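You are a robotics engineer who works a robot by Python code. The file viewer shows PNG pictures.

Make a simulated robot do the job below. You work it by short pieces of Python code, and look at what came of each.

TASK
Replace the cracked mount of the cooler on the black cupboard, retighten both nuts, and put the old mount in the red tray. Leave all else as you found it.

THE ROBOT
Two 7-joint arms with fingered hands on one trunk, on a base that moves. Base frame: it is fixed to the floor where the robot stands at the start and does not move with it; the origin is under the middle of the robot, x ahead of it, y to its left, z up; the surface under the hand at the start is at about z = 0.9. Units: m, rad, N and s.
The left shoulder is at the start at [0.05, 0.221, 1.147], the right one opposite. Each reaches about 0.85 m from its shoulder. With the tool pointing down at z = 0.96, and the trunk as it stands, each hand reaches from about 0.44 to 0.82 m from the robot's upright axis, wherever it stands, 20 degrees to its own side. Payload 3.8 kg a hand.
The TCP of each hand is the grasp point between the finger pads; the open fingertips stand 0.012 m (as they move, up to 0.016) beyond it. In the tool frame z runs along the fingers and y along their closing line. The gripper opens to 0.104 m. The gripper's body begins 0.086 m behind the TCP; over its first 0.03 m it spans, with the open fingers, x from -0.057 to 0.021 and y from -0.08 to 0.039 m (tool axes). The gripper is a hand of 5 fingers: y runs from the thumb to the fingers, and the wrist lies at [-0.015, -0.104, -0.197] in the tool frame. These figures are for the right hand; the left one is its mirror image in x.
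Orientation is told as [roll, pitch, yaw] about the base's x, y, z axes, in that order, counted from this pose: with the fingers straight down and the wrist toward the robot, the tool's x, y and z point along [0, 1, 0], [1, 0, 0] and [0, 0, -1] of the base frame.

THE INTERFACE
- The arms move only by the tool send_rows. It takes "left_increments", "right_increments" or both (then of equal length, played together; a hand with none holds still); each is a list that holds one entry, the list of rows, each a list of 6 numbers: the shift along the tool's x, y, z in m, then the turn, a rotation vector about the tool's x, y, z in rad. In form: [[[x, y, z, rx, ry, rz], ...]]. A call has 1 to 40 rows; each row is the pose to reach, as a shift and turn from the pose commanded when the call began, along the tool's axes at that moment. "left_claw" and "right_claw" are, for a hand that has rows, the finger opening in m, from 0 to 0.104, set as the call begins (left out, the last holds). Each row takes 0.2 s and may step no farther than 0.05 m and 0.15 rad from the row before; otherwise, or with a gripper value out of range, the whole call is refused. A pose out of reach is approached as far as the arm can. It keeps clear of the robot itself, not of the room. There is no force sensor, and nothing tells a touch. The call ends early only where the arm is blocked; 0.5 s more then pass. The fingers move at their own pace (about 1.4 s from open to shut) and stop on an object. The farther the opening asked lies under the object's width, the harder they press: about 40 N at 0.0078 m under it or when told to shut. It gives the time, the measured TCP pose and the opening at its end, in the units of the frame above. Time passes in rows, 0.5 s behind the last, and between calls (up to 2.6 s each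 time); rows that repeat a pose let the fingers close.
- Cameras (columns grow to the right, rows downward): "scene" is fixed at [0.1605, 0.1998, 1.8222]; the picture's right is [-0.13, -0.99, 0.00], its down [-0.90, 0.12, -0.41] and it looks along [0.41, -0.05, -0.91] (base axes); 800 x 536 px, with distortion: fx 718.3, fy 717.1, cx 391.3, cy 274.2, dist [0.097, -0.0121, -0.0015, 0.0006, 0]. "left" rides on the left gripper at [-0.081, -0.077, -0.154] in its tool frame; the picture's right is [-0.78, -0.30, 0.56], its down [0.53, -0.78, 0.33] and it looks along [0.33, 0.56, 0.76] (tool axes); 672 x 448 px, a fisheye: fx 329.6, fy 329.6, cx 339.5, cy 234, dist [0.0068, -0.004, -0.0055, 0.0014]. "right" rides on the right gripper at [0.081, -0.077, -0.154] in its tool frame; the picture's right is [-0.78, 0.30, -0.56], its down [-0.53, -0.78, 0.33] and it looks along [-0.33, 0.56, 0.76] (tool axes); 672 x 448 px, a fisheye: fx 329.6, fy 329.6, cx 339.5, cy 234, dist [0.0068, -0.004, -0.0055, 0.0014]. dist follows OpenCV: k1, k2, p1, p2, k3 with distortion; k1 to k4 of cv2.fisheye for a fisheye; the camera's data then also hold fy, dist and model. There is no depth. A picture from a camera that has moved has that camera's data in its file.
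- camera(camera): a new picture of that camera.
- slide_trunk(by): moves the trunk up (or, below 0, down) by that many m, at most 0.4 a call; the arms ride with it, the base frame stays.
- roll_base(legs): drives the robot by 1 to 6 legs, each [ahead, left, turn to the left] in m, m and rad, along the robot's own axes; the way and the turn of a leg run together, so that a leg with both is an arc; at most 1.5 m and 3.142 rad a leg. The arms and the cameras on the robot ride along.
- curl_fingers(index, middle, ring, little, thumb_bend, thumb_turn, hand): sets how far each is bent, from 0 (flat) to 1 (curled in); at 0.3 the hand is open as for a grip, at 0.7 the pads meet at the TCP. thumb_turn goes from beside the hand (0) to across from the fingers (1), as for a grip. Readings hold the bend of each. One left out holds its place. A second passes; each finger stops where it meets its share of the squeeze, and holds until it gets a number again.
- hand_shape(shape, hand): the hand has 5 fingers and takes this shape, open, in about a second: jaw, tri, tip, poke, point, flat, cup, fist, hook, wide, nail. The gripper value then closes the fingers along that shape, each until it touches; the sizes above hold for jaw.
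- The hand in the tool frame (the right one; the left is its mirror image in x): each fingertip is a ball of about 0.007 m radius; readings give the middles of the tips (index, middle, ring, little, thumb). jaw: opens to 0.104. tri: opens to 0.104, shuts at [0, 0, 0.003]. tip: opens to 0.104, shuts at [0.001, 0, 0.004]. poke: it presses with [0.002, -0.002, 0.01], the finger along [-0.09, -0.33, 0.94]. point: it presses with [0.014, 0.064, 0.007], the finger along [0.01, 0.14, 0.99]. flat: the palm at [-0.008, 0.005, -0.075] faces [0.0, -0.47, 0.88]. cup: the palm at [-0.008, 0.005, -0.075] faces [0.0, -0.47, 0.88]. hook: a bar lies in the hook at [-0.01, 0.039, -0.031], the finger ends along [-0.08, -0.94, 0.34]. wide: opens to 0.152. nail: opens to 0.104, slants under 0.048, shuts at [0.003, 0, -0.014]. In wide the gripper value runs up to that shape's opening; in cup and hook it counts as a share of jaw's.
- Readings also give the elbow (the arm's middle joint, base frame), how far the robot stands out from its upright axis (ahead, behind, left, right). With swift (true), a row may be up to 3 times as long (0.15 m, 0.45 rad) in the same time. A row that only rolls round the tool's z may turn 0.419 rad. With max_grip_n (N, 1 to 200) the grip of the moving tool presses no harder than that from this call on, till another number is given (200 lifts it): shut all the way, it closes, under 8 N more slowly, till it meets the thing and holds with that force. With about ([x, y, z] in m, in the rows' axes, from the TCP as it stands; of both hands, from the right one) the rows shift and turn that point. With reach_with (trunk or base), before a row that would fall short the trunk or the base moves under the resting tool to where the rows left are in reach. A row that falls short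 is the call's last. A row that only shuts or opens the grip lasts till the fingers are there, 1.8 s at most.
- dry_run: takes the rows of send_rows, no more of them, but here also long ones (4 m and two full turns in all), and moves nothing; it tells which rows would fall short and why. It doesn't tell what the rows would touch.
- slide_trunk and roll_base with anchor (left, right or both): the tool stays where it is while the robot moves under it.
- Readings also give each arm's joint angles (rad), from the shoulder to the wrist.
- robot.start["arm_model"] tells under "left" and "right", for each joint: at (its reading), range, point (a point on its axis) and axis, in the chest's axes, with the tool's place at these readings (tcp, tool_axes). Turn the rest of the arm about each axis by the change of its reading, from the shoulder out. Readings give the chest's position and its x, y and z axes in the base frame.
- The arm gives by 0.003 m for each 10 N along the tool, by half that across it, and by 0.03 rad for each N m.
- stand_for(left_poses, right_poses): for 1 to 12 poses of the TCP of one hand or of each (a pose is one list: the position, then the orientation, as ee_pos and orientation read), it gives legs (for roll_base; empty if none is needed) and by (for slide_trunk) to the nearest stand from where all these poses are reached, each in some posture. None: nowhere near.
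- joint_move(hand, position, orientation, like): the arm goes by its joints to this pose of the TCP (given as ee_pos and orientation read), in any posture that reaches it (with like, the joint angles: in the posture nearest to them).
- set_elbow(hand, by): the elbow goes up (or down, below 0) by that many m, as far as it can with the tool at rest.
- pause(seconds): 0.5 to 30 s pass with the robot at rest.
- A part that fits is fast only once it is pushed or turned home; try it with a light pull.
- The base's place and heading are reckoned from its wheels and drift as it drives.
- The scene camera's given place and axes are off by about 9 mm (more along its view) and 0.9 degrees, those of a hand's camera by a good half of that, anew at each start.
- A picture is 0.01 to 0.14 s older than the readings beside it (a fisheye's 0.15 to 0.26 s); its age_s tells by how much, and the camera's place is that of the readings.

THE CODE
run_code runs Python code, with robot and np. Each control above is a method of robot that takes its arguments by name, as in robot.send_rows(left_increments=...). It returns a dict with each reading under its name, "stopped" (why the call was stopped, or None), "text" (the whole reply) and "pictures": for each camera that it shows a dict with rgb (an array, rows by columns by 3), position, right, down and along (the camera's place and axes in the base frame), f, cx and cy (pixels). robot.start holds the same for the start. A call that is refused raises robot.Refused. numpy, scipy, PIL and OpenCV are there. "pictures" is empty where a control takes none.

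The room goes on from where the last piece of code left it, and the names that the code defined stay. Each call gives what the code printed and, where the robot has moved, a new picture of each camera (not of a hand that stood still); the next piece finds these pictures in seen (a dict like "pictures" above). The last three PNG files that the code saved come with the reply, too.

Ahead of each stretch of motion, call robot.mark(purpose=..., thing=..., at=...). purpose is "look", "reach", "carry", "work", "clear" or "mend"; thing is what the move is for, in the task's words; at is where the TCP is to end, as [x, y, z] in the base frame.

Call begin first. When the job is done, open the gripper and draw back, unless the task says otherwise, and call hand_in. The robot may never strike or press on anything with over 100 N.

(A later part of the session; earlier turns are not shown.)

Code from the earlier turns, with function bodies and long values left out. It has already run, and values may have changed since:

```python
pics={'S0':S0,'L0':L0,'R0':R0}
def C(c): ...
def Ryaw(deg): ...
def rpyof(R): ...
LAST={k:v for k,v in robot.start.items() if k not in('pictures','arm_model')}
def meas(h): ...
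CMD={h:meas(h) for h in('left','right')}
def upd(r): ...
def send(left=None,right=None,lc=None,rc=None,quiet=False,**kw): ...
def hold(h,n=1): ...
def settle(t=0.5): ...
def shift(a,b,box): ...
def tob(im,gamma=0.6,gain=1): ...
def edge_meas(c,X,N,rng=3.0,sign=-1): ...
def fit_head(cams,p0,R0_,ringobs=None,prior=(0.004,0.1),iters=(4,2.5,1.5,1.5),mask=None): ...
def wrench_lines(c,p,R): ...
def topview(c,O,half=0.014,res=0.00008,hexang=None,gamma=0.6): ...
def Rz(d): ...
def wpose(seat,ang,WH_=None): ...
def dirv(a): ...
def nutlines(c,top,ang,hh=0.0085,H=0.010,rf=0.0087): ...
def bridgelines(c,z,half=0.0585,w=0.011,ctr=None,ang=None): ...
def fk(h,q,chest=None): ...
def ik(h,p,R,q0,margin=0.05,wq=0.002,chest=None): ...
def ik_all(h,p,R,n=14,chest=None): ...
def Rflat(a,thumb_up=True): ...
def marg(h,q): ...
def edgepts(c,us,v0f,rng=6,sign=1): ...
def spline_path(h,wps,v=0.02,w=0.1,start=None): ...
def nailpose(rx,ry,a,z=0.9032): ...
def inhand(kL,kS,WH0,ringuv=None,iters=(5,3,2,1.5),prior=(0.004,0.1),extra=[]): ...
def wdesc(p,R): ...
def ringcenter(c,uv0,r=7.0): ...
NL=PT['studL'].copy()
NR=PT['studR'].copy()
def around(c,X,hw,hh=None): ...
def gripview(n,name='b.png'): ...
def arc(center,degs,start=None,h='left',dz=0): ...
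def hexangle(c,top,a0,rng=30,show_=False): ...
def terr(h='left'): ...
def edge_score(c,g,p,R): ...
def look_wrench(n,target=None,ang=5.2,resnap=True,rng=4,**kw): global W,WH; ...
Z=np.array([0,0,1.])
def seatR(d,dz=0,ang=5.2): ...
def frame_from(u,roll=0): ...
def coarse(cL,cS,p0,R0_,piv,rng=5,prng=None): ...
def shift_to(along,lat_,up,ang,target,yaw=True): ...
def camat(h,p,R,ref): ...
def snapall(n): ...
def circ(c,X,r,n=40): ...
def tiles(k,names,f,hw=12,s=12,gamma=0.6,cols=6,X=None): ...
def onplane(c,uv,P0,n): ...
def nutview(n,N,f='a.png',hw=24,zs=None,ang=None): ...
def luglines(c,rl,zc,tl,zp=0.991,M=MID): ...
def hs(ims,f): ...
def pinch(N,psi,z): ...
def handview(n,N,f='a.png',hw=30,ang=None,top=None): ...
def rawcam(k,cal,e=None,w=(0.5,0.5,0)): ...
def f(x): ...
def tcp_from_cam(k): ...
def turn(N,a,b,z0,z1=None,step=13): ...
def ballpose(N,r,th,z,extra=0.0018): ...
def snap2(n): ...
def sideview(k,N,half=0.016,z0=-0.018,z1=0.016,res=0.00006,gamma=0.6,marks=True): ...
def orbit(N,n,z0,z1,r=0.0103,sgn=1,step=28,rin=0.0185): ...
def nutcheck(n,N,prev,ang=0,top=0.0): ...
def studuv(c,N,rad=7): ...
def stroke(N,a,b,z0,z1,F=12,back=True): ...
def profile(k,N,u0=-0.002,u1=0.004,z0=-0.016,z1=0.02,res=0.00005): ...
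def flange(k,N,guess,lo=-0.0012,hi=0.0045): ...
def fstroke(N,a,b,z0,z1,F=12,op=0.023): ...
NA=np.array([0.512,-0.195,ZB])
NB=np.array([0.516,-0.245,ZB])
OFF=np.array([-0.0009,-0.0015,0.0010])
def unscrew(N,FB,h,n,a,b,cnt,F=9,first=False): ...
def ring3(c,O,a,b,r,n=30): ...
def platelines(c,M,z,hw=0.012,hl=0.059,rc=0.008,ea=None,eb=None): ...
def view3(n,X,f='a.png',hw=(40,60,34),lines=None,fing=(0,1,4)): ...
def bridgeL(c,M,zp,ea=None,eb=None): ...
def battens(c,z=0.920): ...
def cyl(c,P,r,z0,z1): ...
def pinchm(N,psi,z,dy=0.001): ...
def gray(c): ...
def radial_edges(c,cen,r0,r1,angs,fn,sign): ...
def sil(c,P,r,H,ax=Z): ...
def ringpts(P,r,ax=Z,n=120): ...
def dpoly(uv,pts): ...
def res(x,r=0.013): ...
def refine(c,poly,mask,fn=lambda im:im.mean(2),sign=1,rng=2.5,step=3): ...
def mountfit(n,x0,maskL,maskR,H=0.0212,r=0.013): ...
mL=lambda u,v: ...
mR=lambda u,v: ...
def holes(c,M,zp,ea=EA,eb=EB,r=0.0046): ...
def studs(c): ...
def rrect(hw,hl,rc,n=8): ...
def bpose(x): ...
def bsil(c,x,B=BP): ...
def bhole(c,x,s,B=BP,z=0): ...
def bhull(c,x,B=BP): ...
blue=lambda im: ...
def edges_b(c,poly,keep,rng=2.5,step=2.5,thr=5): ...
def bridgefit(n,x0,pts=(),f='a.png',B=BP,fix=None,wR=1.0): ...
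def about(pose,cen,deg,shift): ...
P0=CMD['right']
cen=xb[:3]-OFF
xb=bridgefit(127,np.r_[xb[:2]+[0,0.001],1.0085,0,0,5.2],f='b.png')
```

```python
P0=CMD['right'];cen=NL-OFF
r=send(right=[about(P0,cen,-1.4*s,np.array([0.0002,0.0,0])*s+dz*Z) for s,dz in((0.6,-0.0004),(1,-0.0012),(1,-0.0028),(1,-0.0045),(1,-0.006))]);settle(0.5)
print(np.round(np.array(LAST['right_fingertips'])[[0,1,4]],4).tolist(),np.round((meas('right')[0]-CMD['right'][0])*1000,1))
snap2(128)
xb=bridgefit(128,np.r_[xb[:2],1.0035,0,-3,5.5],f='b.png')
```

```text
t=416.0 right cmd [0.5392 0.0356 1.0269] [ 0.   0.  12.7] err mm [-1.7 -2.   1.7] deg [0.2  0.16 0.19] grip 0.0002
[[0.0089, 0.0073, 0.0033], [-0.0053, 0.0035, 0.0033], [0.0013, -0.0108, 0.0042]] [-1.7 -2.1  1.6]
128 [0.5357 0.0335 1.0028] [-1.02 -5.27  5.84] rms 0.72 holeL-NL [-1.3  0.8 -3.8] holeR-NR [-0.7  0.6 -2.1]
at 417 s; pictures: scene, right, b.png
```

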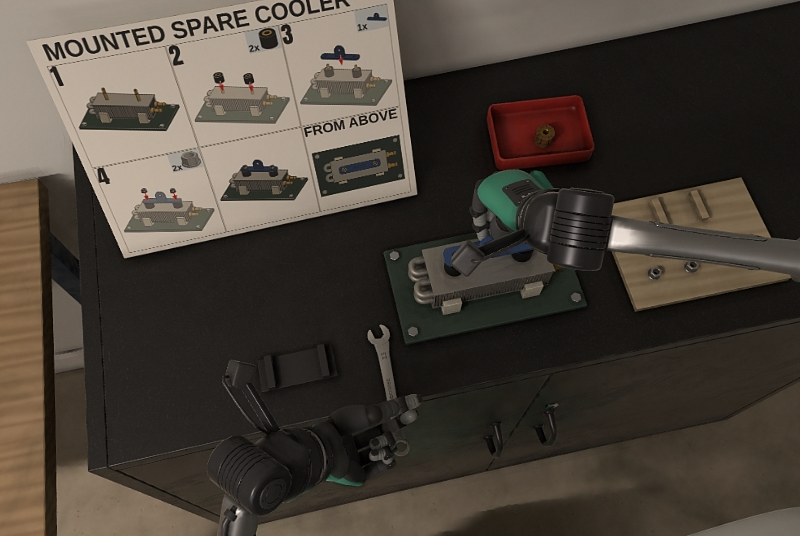

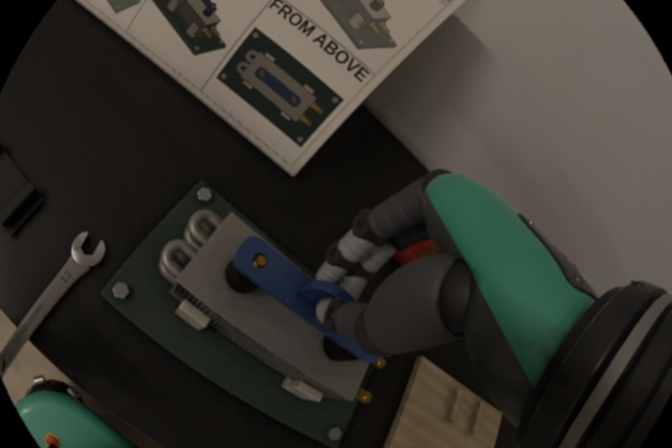

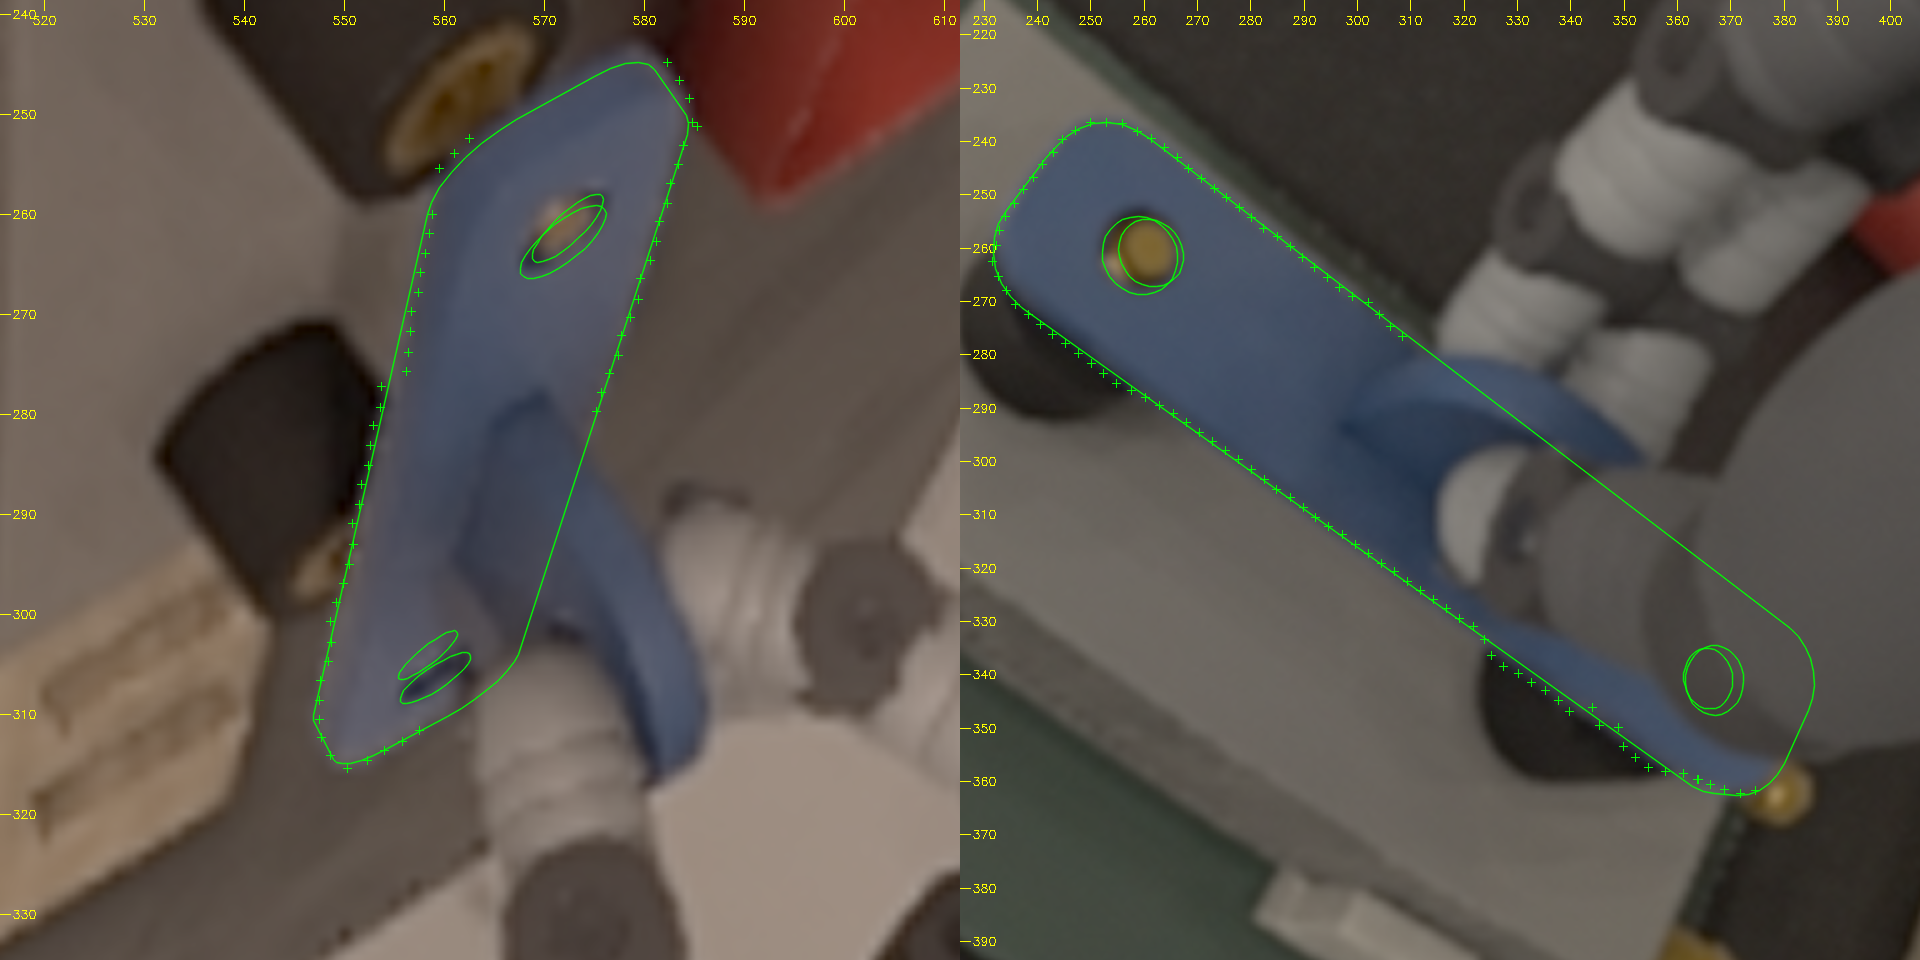

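```python
p0,R0_=CMD['right']
r=send(right=[(p0+np.array([0.0012,-0.0002,0])*s+dz*Z,R0_) for s,dz in((0.5,-0.0012),(1,-0.003),(1,-0.0055),(1,-0.008),(1,-0.0105),(1,-0.012))]);settle(0.5)
print(np.round(np.array(LAST['right_fingertips'])[[0,1,4]],4).tolist(),np.round((meas('right')[0]-CMD['right'][0])*1000,1))
snap2(129)
xb=bridgefit(129,np.r_[xb[:2],0.9915,0,-2,5.4],f='b.png')
```

```text
t=418.0 right cmd [0.5404 0.0354 1.0149] [ 0.   0.  12.7] err mm [-0.9 -2.9  1.7] deg [0.22 0.05 0.19] grip 0.0002
[[0.0089, 0.0073, 0.0033], [-0.006, 0.0045, 0.004], [0.0013, -0.0108, 0.0042]] [-0.8 -2.9  1.6]
129 [0.537  0.0329 0.9915] [-0.53 -2.22  4.53] rms 0.83 holeL-NL [  0.7   0.4 -14.7] holeR-NR [ -0.7  -0.  -13.8]
at 419 s; pictures: scene, right, b.png
```

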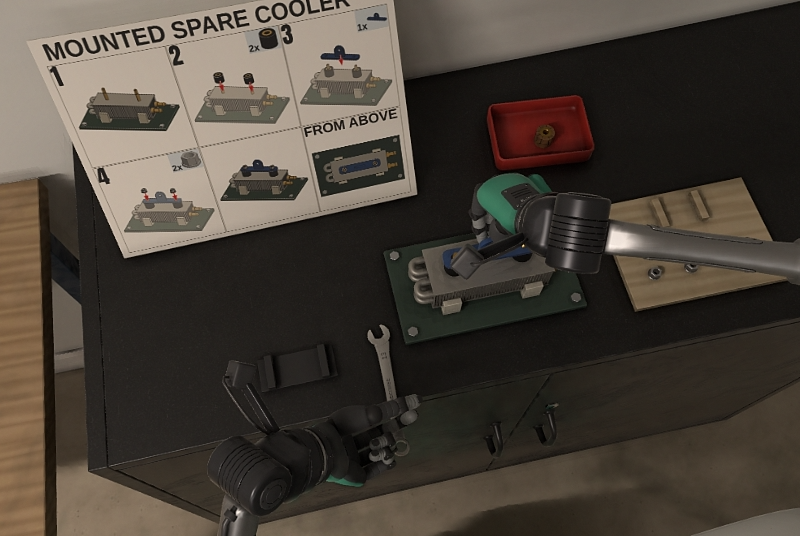

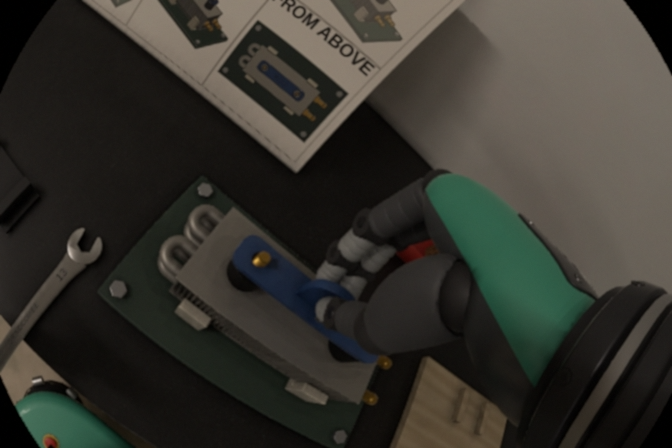

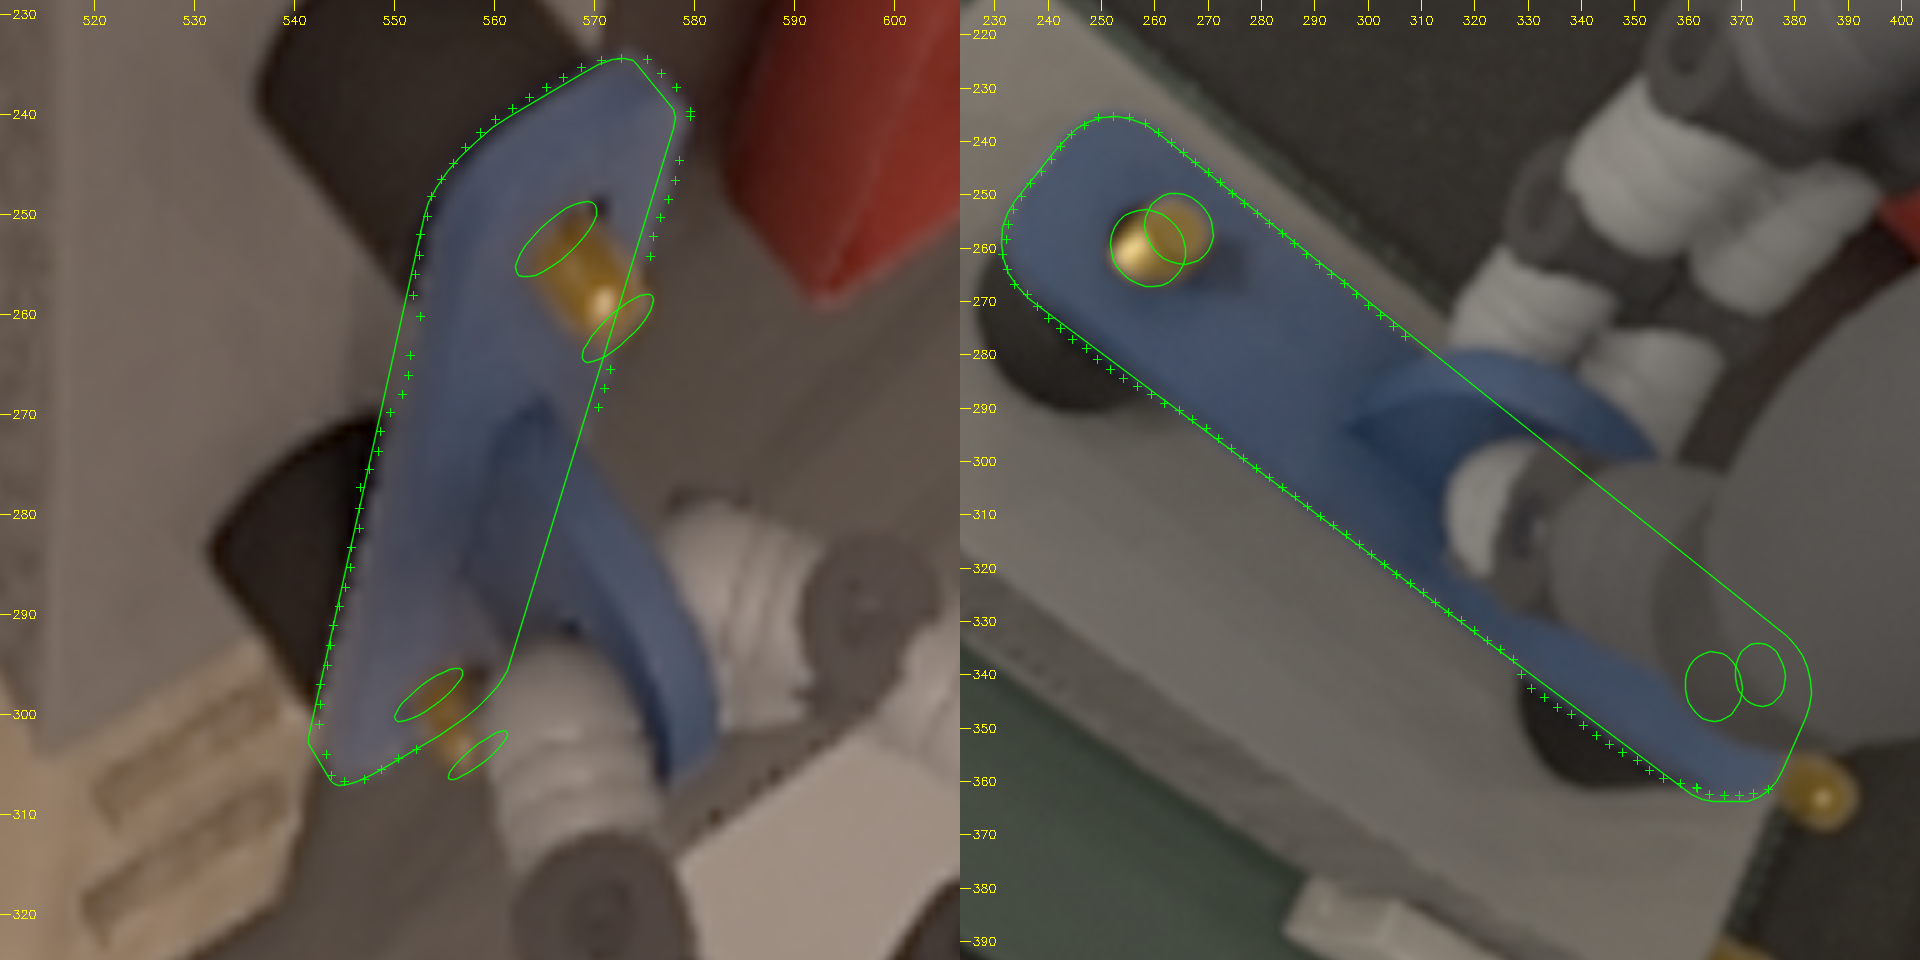

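```python
p0,R0_=CMD['right']
r=send(right=[(p0+[-0.0003,0,-0.0018],R0_)])
p0,R0_=CMD['right']
robot.mark(purpose='clear',thing='bridge',at=[float(x) for x in p0+0.035*Z])
r=send(right=hold('right',2)+[(p0+dz*Z+[0,dy,0],R0_) for dz,dy in((0.004,0),(0.014,0),(0.027,-0.003),(0.036,-0.010))],rc=0.024)
snap2(130)
xb=bridgefit(130,np.r_[xb[:2],0.991,0,0,5.4],f='b.png')
ims=[]
for k in('R115','R122'):
    for P in(NA,NB): ims.append(topview(C(k),np.r_[P[:2],0.9205],half=0.016,res=0.00008))
hs(ims,'a.png');print(NA,NB)
```

```text
t=419.1 right cmd [0.5401 0.0354 1.0131] [ 0.   0.  12.7] err mm [-1.1 -2.5  5.2] deg [ 0.07 -0.04  0.25] grip 0.0002
t=421.8 right cmd [0.5401 0.0254 1.0491] [ 0.   0.  12.7] err mm [-2.5 -2.6  1.7] deg [0.17 0.04 0.13] grip 0.024
130 [0.5368 0.0316 0.99  ] [-0.67 -2.54  5.01] rms 0.73 holeL-NL [  0.2  -1.  -16.3] holeR-NR [ -0.4  -1.3 -15.2]
[ 0.512 -0.195  0.912] [ 0.516 -0.245  0.912]
at 422 s; pictures: scene, right, b.png, a.png
```

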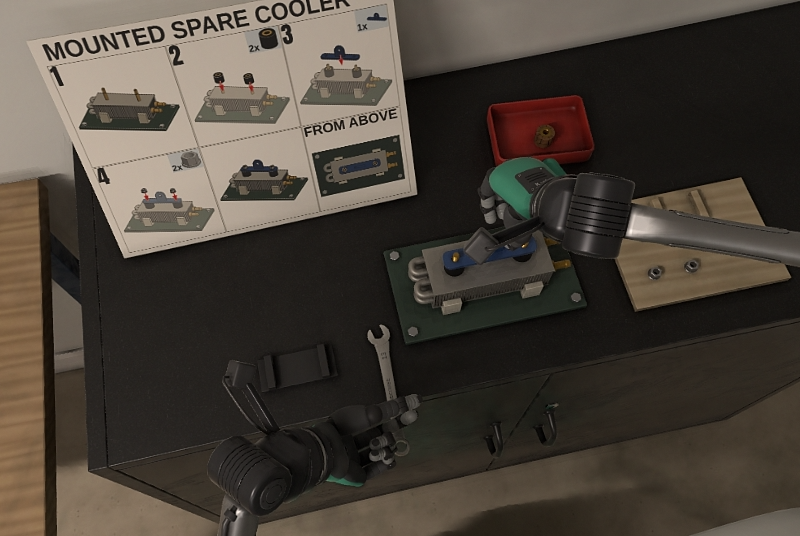

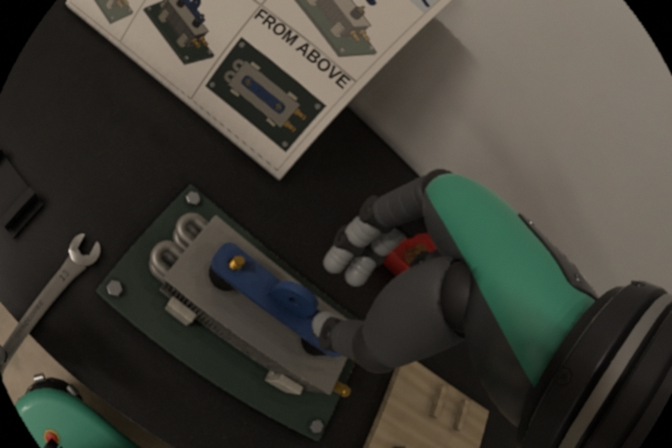

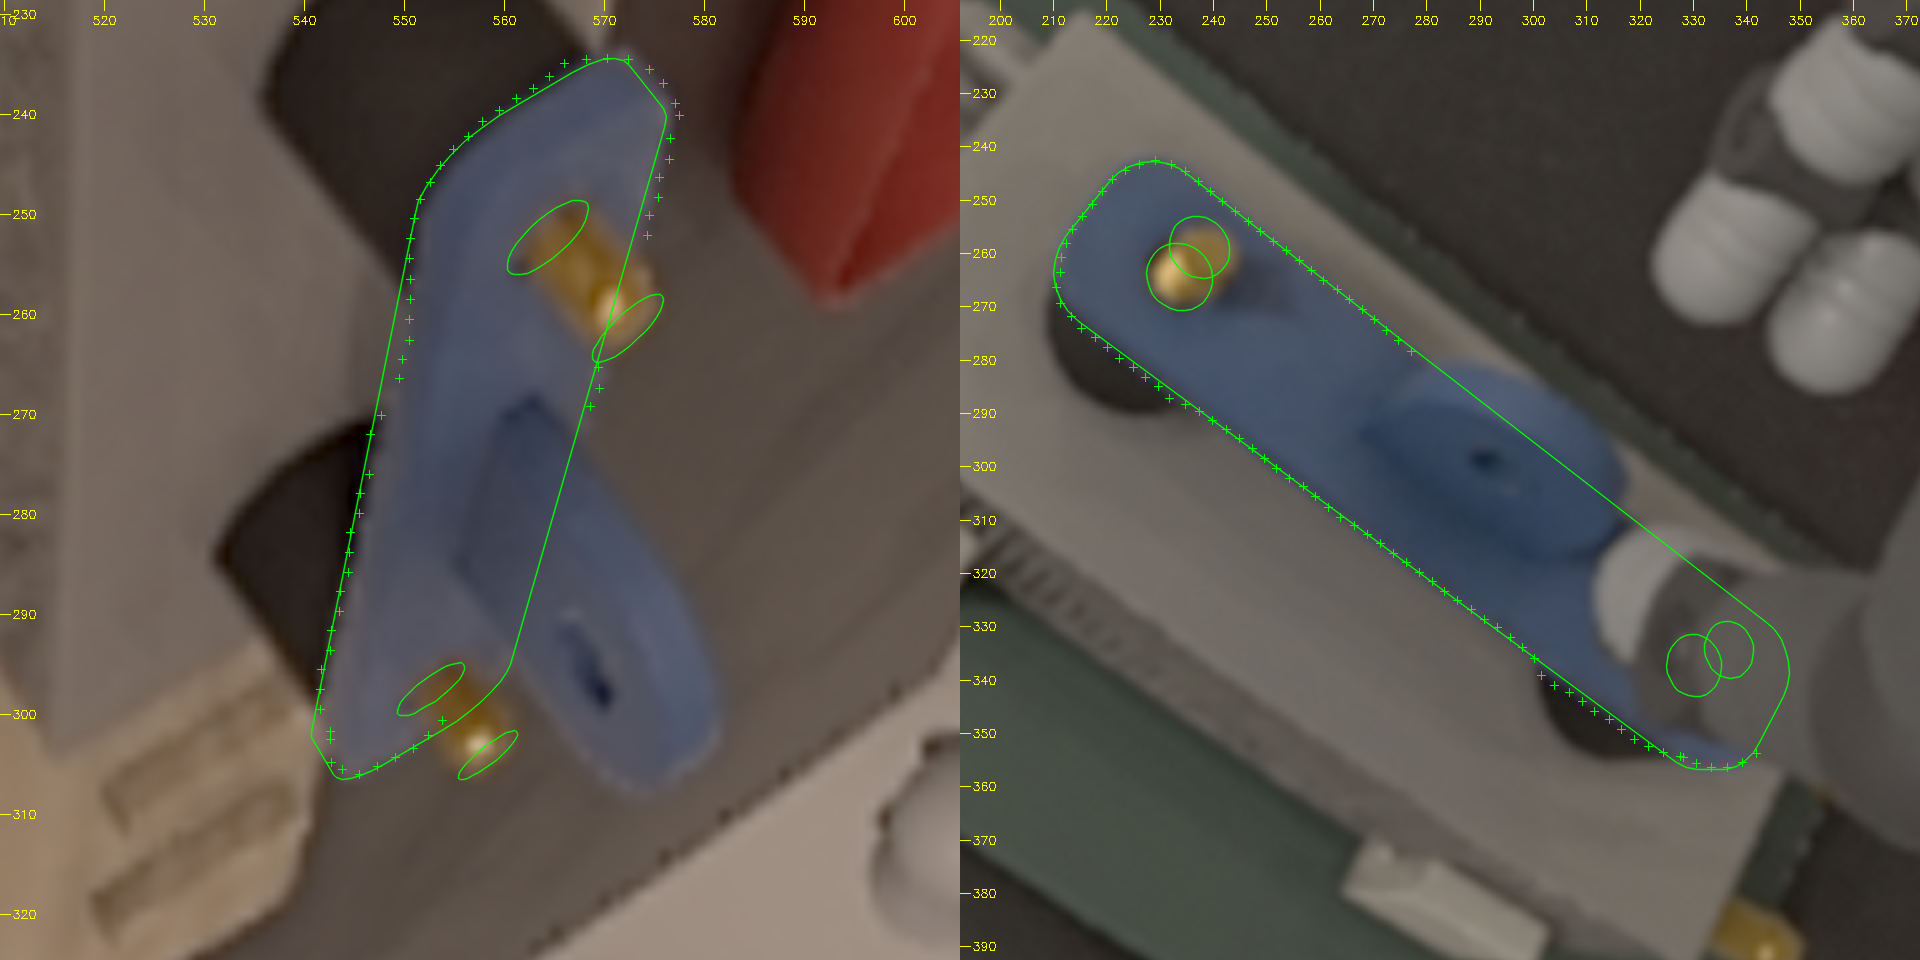

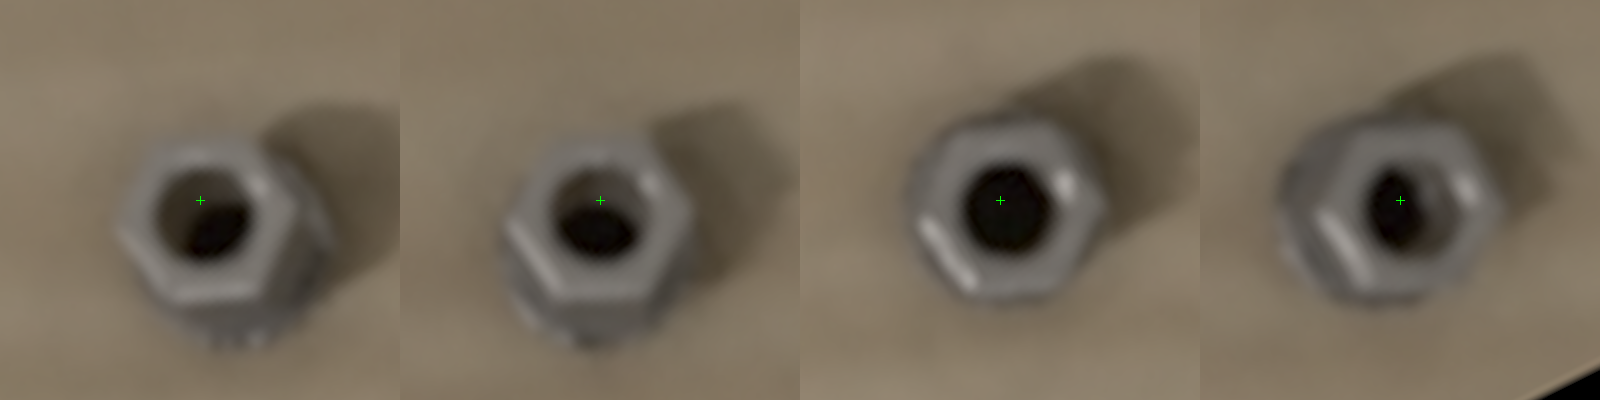

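```python
NA=np.array([0.5111,-0.1955,0.912]);NB=np.array([0.5151,-0.2454,0.912])
GA=pinch(NA,4,0.9192)
robot.mark(purpose='reach',thing='right nut',at=[float(x) for x in GA[0]])
r=robot.hand_shape(shape='tip',hand='right');upd(r)
print(np.round(meas('right')[0]-CMD['right'][0],4))
wps=[(np.array([0.532,-0.05,1.042]),Ryaw(10)),(np.array([0.518,-0.15,1.0]),Ryaw(6)),(GA[0]+[0.001,0.005,0.036],GA[1]),(GA[0]+0.016*Z,GA[1])]
ps=spline_path('right',wps,v=0.028)
ps=ps[:-1]+[(GA[0]+dz*Z,GA[1]) for dz in(0.015,0.008,0.004)]
for p,R in ps: print(np.round(p,4))
r=send(right=ps,rc=0.024);settle(0.5)
snap2(131)
view3(131,NA+0.008*Z,'a.png',hw=(25,40,30),lines=lambda c:nutlines(c,NA+0.009*Z,34,H=0.009),fing=(0,4))
pm,Rm=meas('right');print(np.round([pm+Rm@np.array(t) for t in LAST['right_fingertips']],4))
```

```text
[-0.0024 -0.0023  0.0016]
[0.5394 0.019  1.049 ]
[ 5.3750e-01 -2.0000e-04  1.0481e+00]
[ 0.5347 -0.0264  1.0453]
[ 0.5317 -0.0521  1.0417]
[ 0.5284 -0.0777  1.0354]
[ 0.5247 -0.1032  1.0258]
[ 0.5211 -0.1274  1.0138]
[ 0.5181 -0.1494  1.0004]
[ 0.5155 -0.1706  0.9837]
[ 0.5135 -0.1873  0.9627]
[ 0.5125 -0.193   0.9453]
[ 0.5122 -0.1941  0.9378]
[ 0.5122 -0.1941  0.9308]
[ 0.5122 -0.1941  0.9268]
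t=425.9 right cmd [ 0.5122 -0.1941  0.9268] [0. 0. 4.] err mm [ 0.1 -2.2  1.3] deg [-0.17 -0.01  0.18] grip 0.0243
[[ 0.5316 -0.194   0.9239]
 [ 0.509  -0.2046  0.9751]
 [ 0.5078 -0.2209  0.983 ]
 [ 0.5072 -0.2338  0.9904]
 [ 0.4922 -0.1972  0.9246]]
at 426 s; pictures: scene, right, a.png
```

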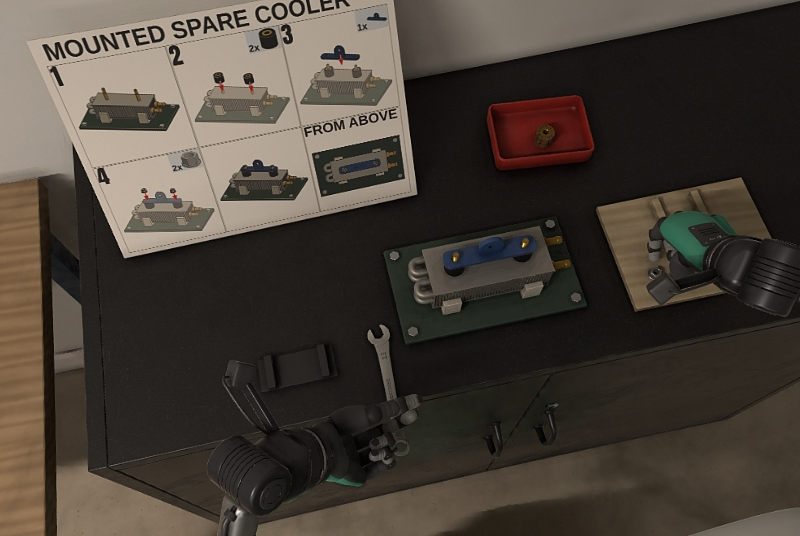

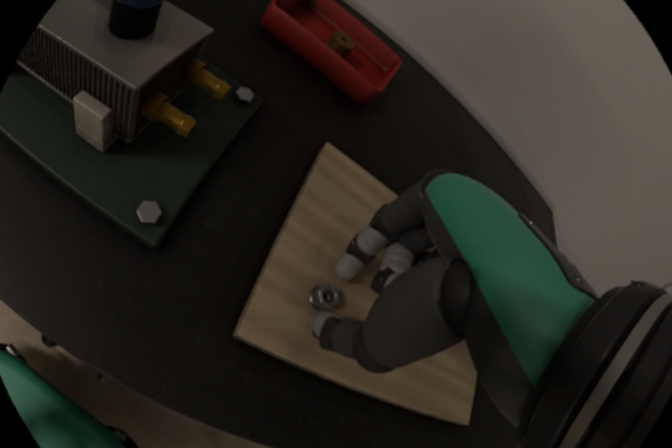

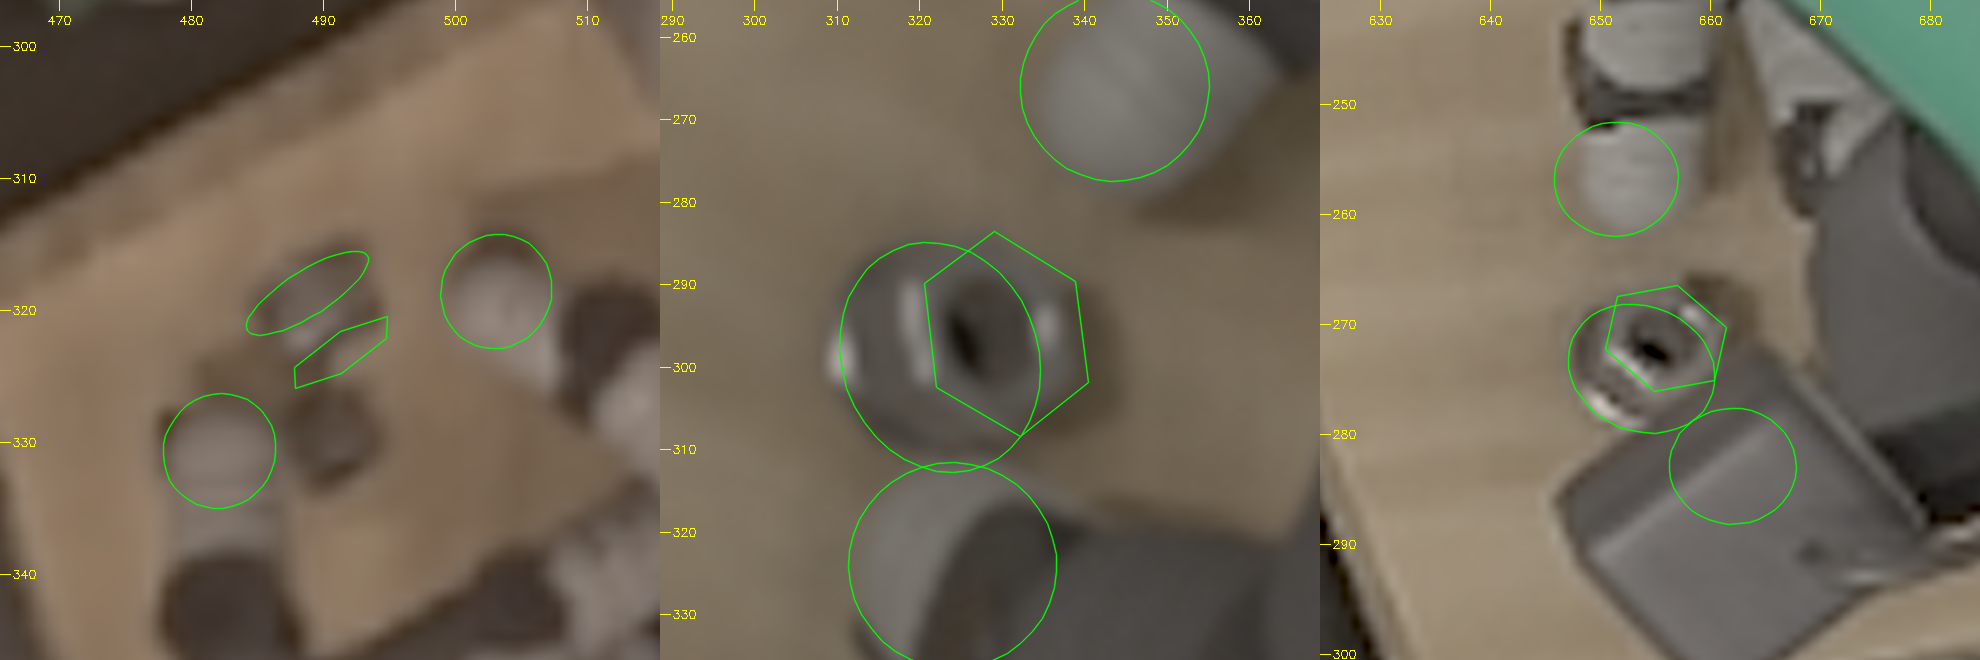

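```python
p0,R0_=CMD['right']
q=p0+[-0.0007,0.0009,-0.0048]
r=send(right=[(p0+(q-p0)*0.6,R0_),(q,R0_)],quiet=True)
r=send(right=hold('right',1),rc=0.0,max_grip_n=8)
snap2(132)
view3(132,NA+0.008*Z,'a.png',hw=(25,40,30),lines=lambda c:nutlines(c,NA+0.009*Z,34,H=0.009),fing=(0,4))
pm,Rm=meas('right');print(np.round([pm+Rm@np.array(t) for t in LAST['right_fingertips']],4)[[0,4]],np.round(np.array(LAST['right_fingertips'])[[0,4]],4))
```

```text
t=428.8 right cmd [ 0.5115 -0.1932  0.922 ] [0. 0. 4.] err mm [-1.2 -2.6  2.8] deg [-0.16 -0.13  0.18] grip 0.0114
[[ 0.5212 -0.1928  0.9203]
 [ 0.4989 -0.1971  0.9226]] [[ 0.0022  0.0111  0.0045]
 [-0.0005 -0.0115  0.0022]]
at 429 s; pictures: scene, right, a.png
```

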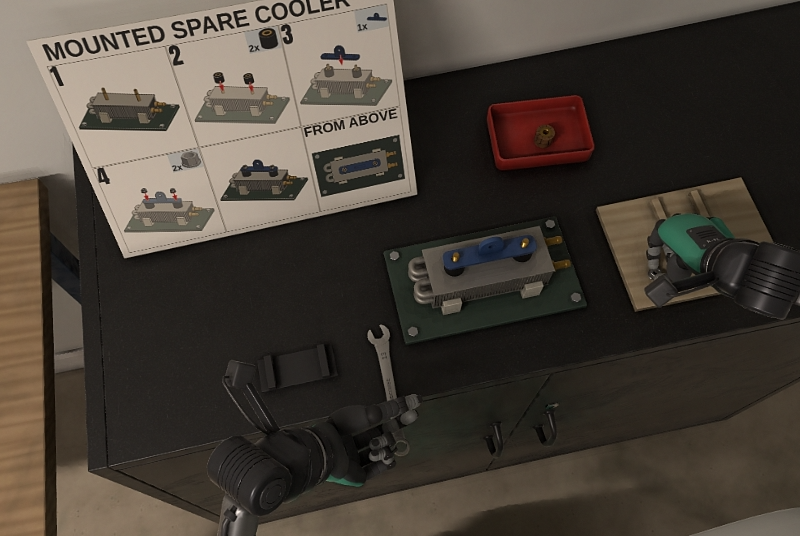

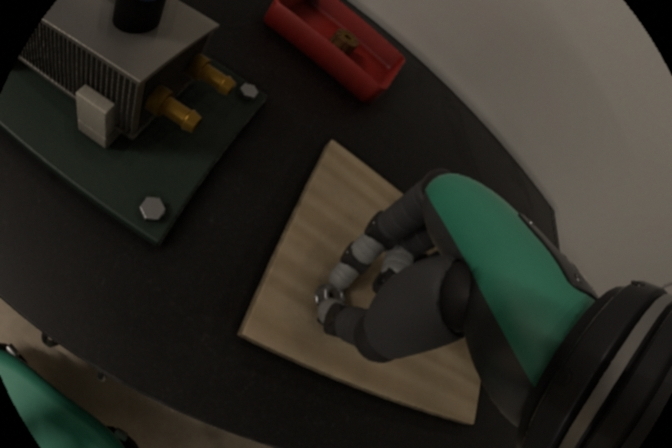

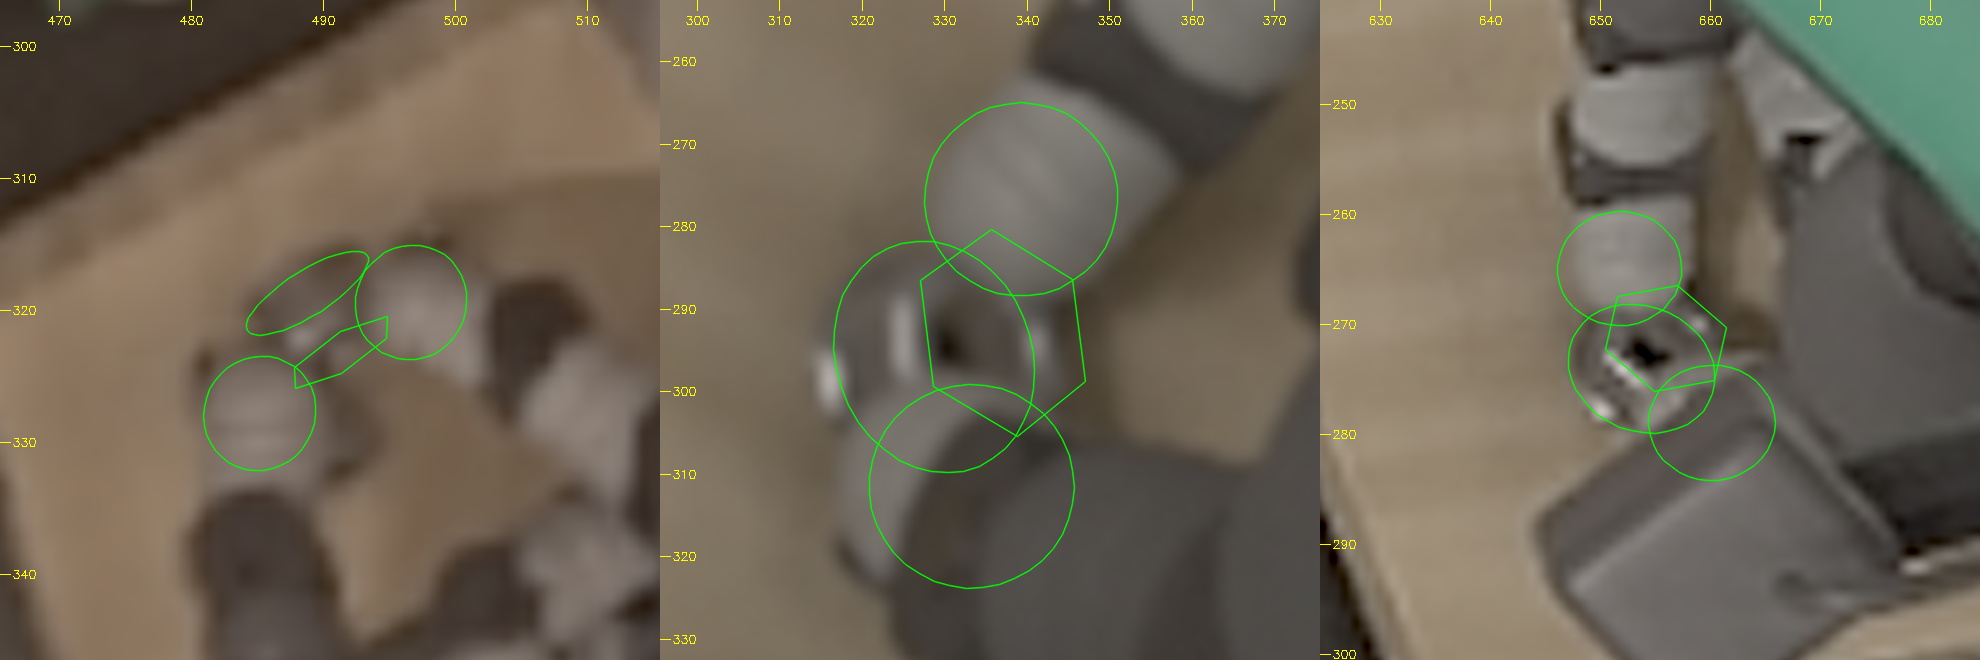

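```python
for n in range(78,103):
    k=f'R{n}'
    if k in pics and 'meas' in pics[k]:
        pm,Rm=pics[k]['meas'];print(n,np.round(pm,4),round(np.degrees(rpyof(Rm))[2],1),np.round(np.array(pics[k]['tips'])[[0,4]],4).tolist())
```

```text
78 [ 0.5429 -0.0123  1.0054] 49.8 [[0.0018, 0.0112, 0.0036], [0.0016, -0.0121, 0.002]]
79 [ 0.5415 -0.0122  1.0058] 50.0 [[0.0013, 0.0101, 0.0046], [-0.0003, -0.0122, 0.0026]]
80 [ 0.5415 -0.0121  1.0082] 50.1 [[0.0011, 0.0103, 0.0036], [0.0004, -0.0124, 0.0021]]
81 [ 0.5414 -0.0128  1.0073] 49.9 [[0.0015, 0.0105, 0.0026], [0.0002, -0.0124, 0.0021]]
82 [ 0.5409 -0.0135  1.0077] 49.9 [[0.0007, 0.0107, 0.0035], [0.0011, -0.0112, 0.0022]]
83 [ 0.5409 -0.0107  1.0092] 50.0 [[0.0019, 0.0109, 0.0044], [0.001, -0.0116, 0.0015]]
84 [ 0.5126 -0.1958  0.9309] 5.2 [[0.0019, 0.0109, 0.0044], [0.001, -0.012, 0.0024]]
85 [ 0.5114 -0.196   0.9334] 5.2 [[-0.0004, 0.0191, 0.0036], [0.0002, -0.0204, 0.0034]]
86 [0.5327 0.077  1.0065] -57.0 [[-0.0004, 0.0191, 0.0036], [0.0002, -0.0204, 0.0034]]
87 [0.5304 0.0789 1.0093] 56.4 [[0.0019, 0.0051, 0.0026], [0.005, -0.0066, 0.0007]]
88 [0.5336 0.0774 1.0127] 4.9 [[0.0, 0.0195, 0.0034], [0.0001, -0.0202, 0.0023]]
89 [0.532  0.0781 1.004 ] 54.0 [[0.0002, 0.0114, 0.0051], [0.001, -0.0122, 0.0022]]
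90 [0.5321 0.0755 1.0044] 54.1 [[0.0009, 0.0113, 0.0043], [0.0003, -0.0124, 0.0033]]
91 [0.5331 0.0772 1.0044] 54.0 [[0.001, 0.0112, 0.0036], [-0.0004, -0.0123, 0.0033]]
92 [0.5334 0.0779 1.0038] 54.1 [[0.0016, 0.0111, 0.0037], [-0.0001, -0.0123, 0.0036]]
93 [0.5317 0.0788 1.0046] 54.1 [[0.0009, 0.0101, 0.004], [-0.0007, -0.0133, 0.0029]]
94 [0.5328 0.0759 1.0056] 53.9 [[0.0014, 0.0109, 0.0036], [-0.0002, -0.012, 0.0016]]
95 [0.5329 0.0762 1.0054] 54.0 [[0.0009, 0.0103, 0.003], [0.0, -0.0115, 0.0029]]
96 [0.5337 0.0772 1.0059] 54.2 [[0.0005, 0.0104, 0.0032], [-0.0001, -0.0117, 0.002]]
97 [0.5334 0.0781 1.0071] 54.0 [[0.0008, 0.0109, 0.004], [0.0003, -0.0131, 0.0023]]
98 [0.5336 0.0762 1.0077] 54.2 [[0.0006, 0.011, 0.0038], [-0.001, -0.0115, 0.0023]]
99 [0.5329 0.0771 1.0092] 54.0 [[0.0021, 0.0116, 0.0034], [-0.001, -0.011, 0.0026]]
100 [0.5327 0.0767 1.0139] 53.8 [[0.0021, 0.0116, 0.0034], [0.0, -0.012, 0.003]]
101 [ 0.5163 -0.2458  0.9257] 5.2 [[0.0009, 0.0107, 0.0038], [-0.0003, -0.0135, 0.0031]]
102 [ 0.5151 -0.2154  1.0022] 5.2 [[0.0087, 0.0575, 0.0026], [-0.0005, -0.0579, 0.0016]]
at 429 s; pictures: none, as the robot has not moved
```

```python
p0,R0_=CMD['right']
HN=pinch(NR,50,1.0122)
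wps=[(p0+[0,0.001,0.025],R0_),(np.array([0.519,-0.16,0.995]),Ryaw(14)),(np.array([0.534,-0.07,1.032]),Ryaw(36)),(HN[0]+[-0.001,-0.012,0.010],Ryaw(48)),HN]
ps=spline_path('right',wps,v=0.025,w=0.11)
for p,R in ps: print(np.round(p,4),round(np.degrees(rpyof(R))[2],1))
robot.mark(purpose='carry',thing='right nut onto its stud',at=[float(x) for x in pinch(NR,50,1.003)[0]])
r=send(right=ps);settle(0.5)
snap2(133)
print(np.round(np.array(LAST['right_fingertips'])[[0,4]],4),np.round(meas('right')[0],4))
view3(133,NR+0.006*Z,'a.png',hw=(22,32,25),lines=lambda c:nutlines(c,NR+0.0125*Z,80,H=0.0095)+studs(c)[1:],fing=(0,4))
hs([sideview('L133',NR,half=0.018,z0=-0.014,z1=0.02),sideview('R133',NR,half=0.018,z0=-0.014,z1=0.02)],'b.png')
```

```text
[ 0.5115 -0.1931  0.9284] 4.0
[ 0.5115 -0.1922  0.9464] 4.0
[ 0.5135 -0.1837  0.9692] 8.1
[ 0.5175 -0.1668  0.9891] 12.3
[ 0.5211 -0.1489  1.0031] 17.4
[ 0.5248 -0.1274  1.0157] 22.9
[ 0.5287 -0.1035  1.0259] 28.4
[ 0.5326 -0.0791  1.0315] 33.9
[ 0.5366 -0.0548  1.0313] 39.8
[ 0.5405 -0.0301  1.0277] 45.9
[ 0.5422 -0.0148  1.0205] 49.2
[ 0.5425 -0.0104  1.0158] 50.0
t=431.6 right cmd [ 0.5425 -0.0104  1.0158] [ 0.  0. 50.] err mm [-1.5 -1.7  0.3] deg [ 0.1   0.21 -0.27] grip 0.0109
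[[ 0.0016  0.0068  0.002 ]
 [ 0.0006 -0.0078  0.0014]] [ 0.5411 -0.0125  1.0164]
at 432 s; pictures: scene, right, a.png, b.png
```

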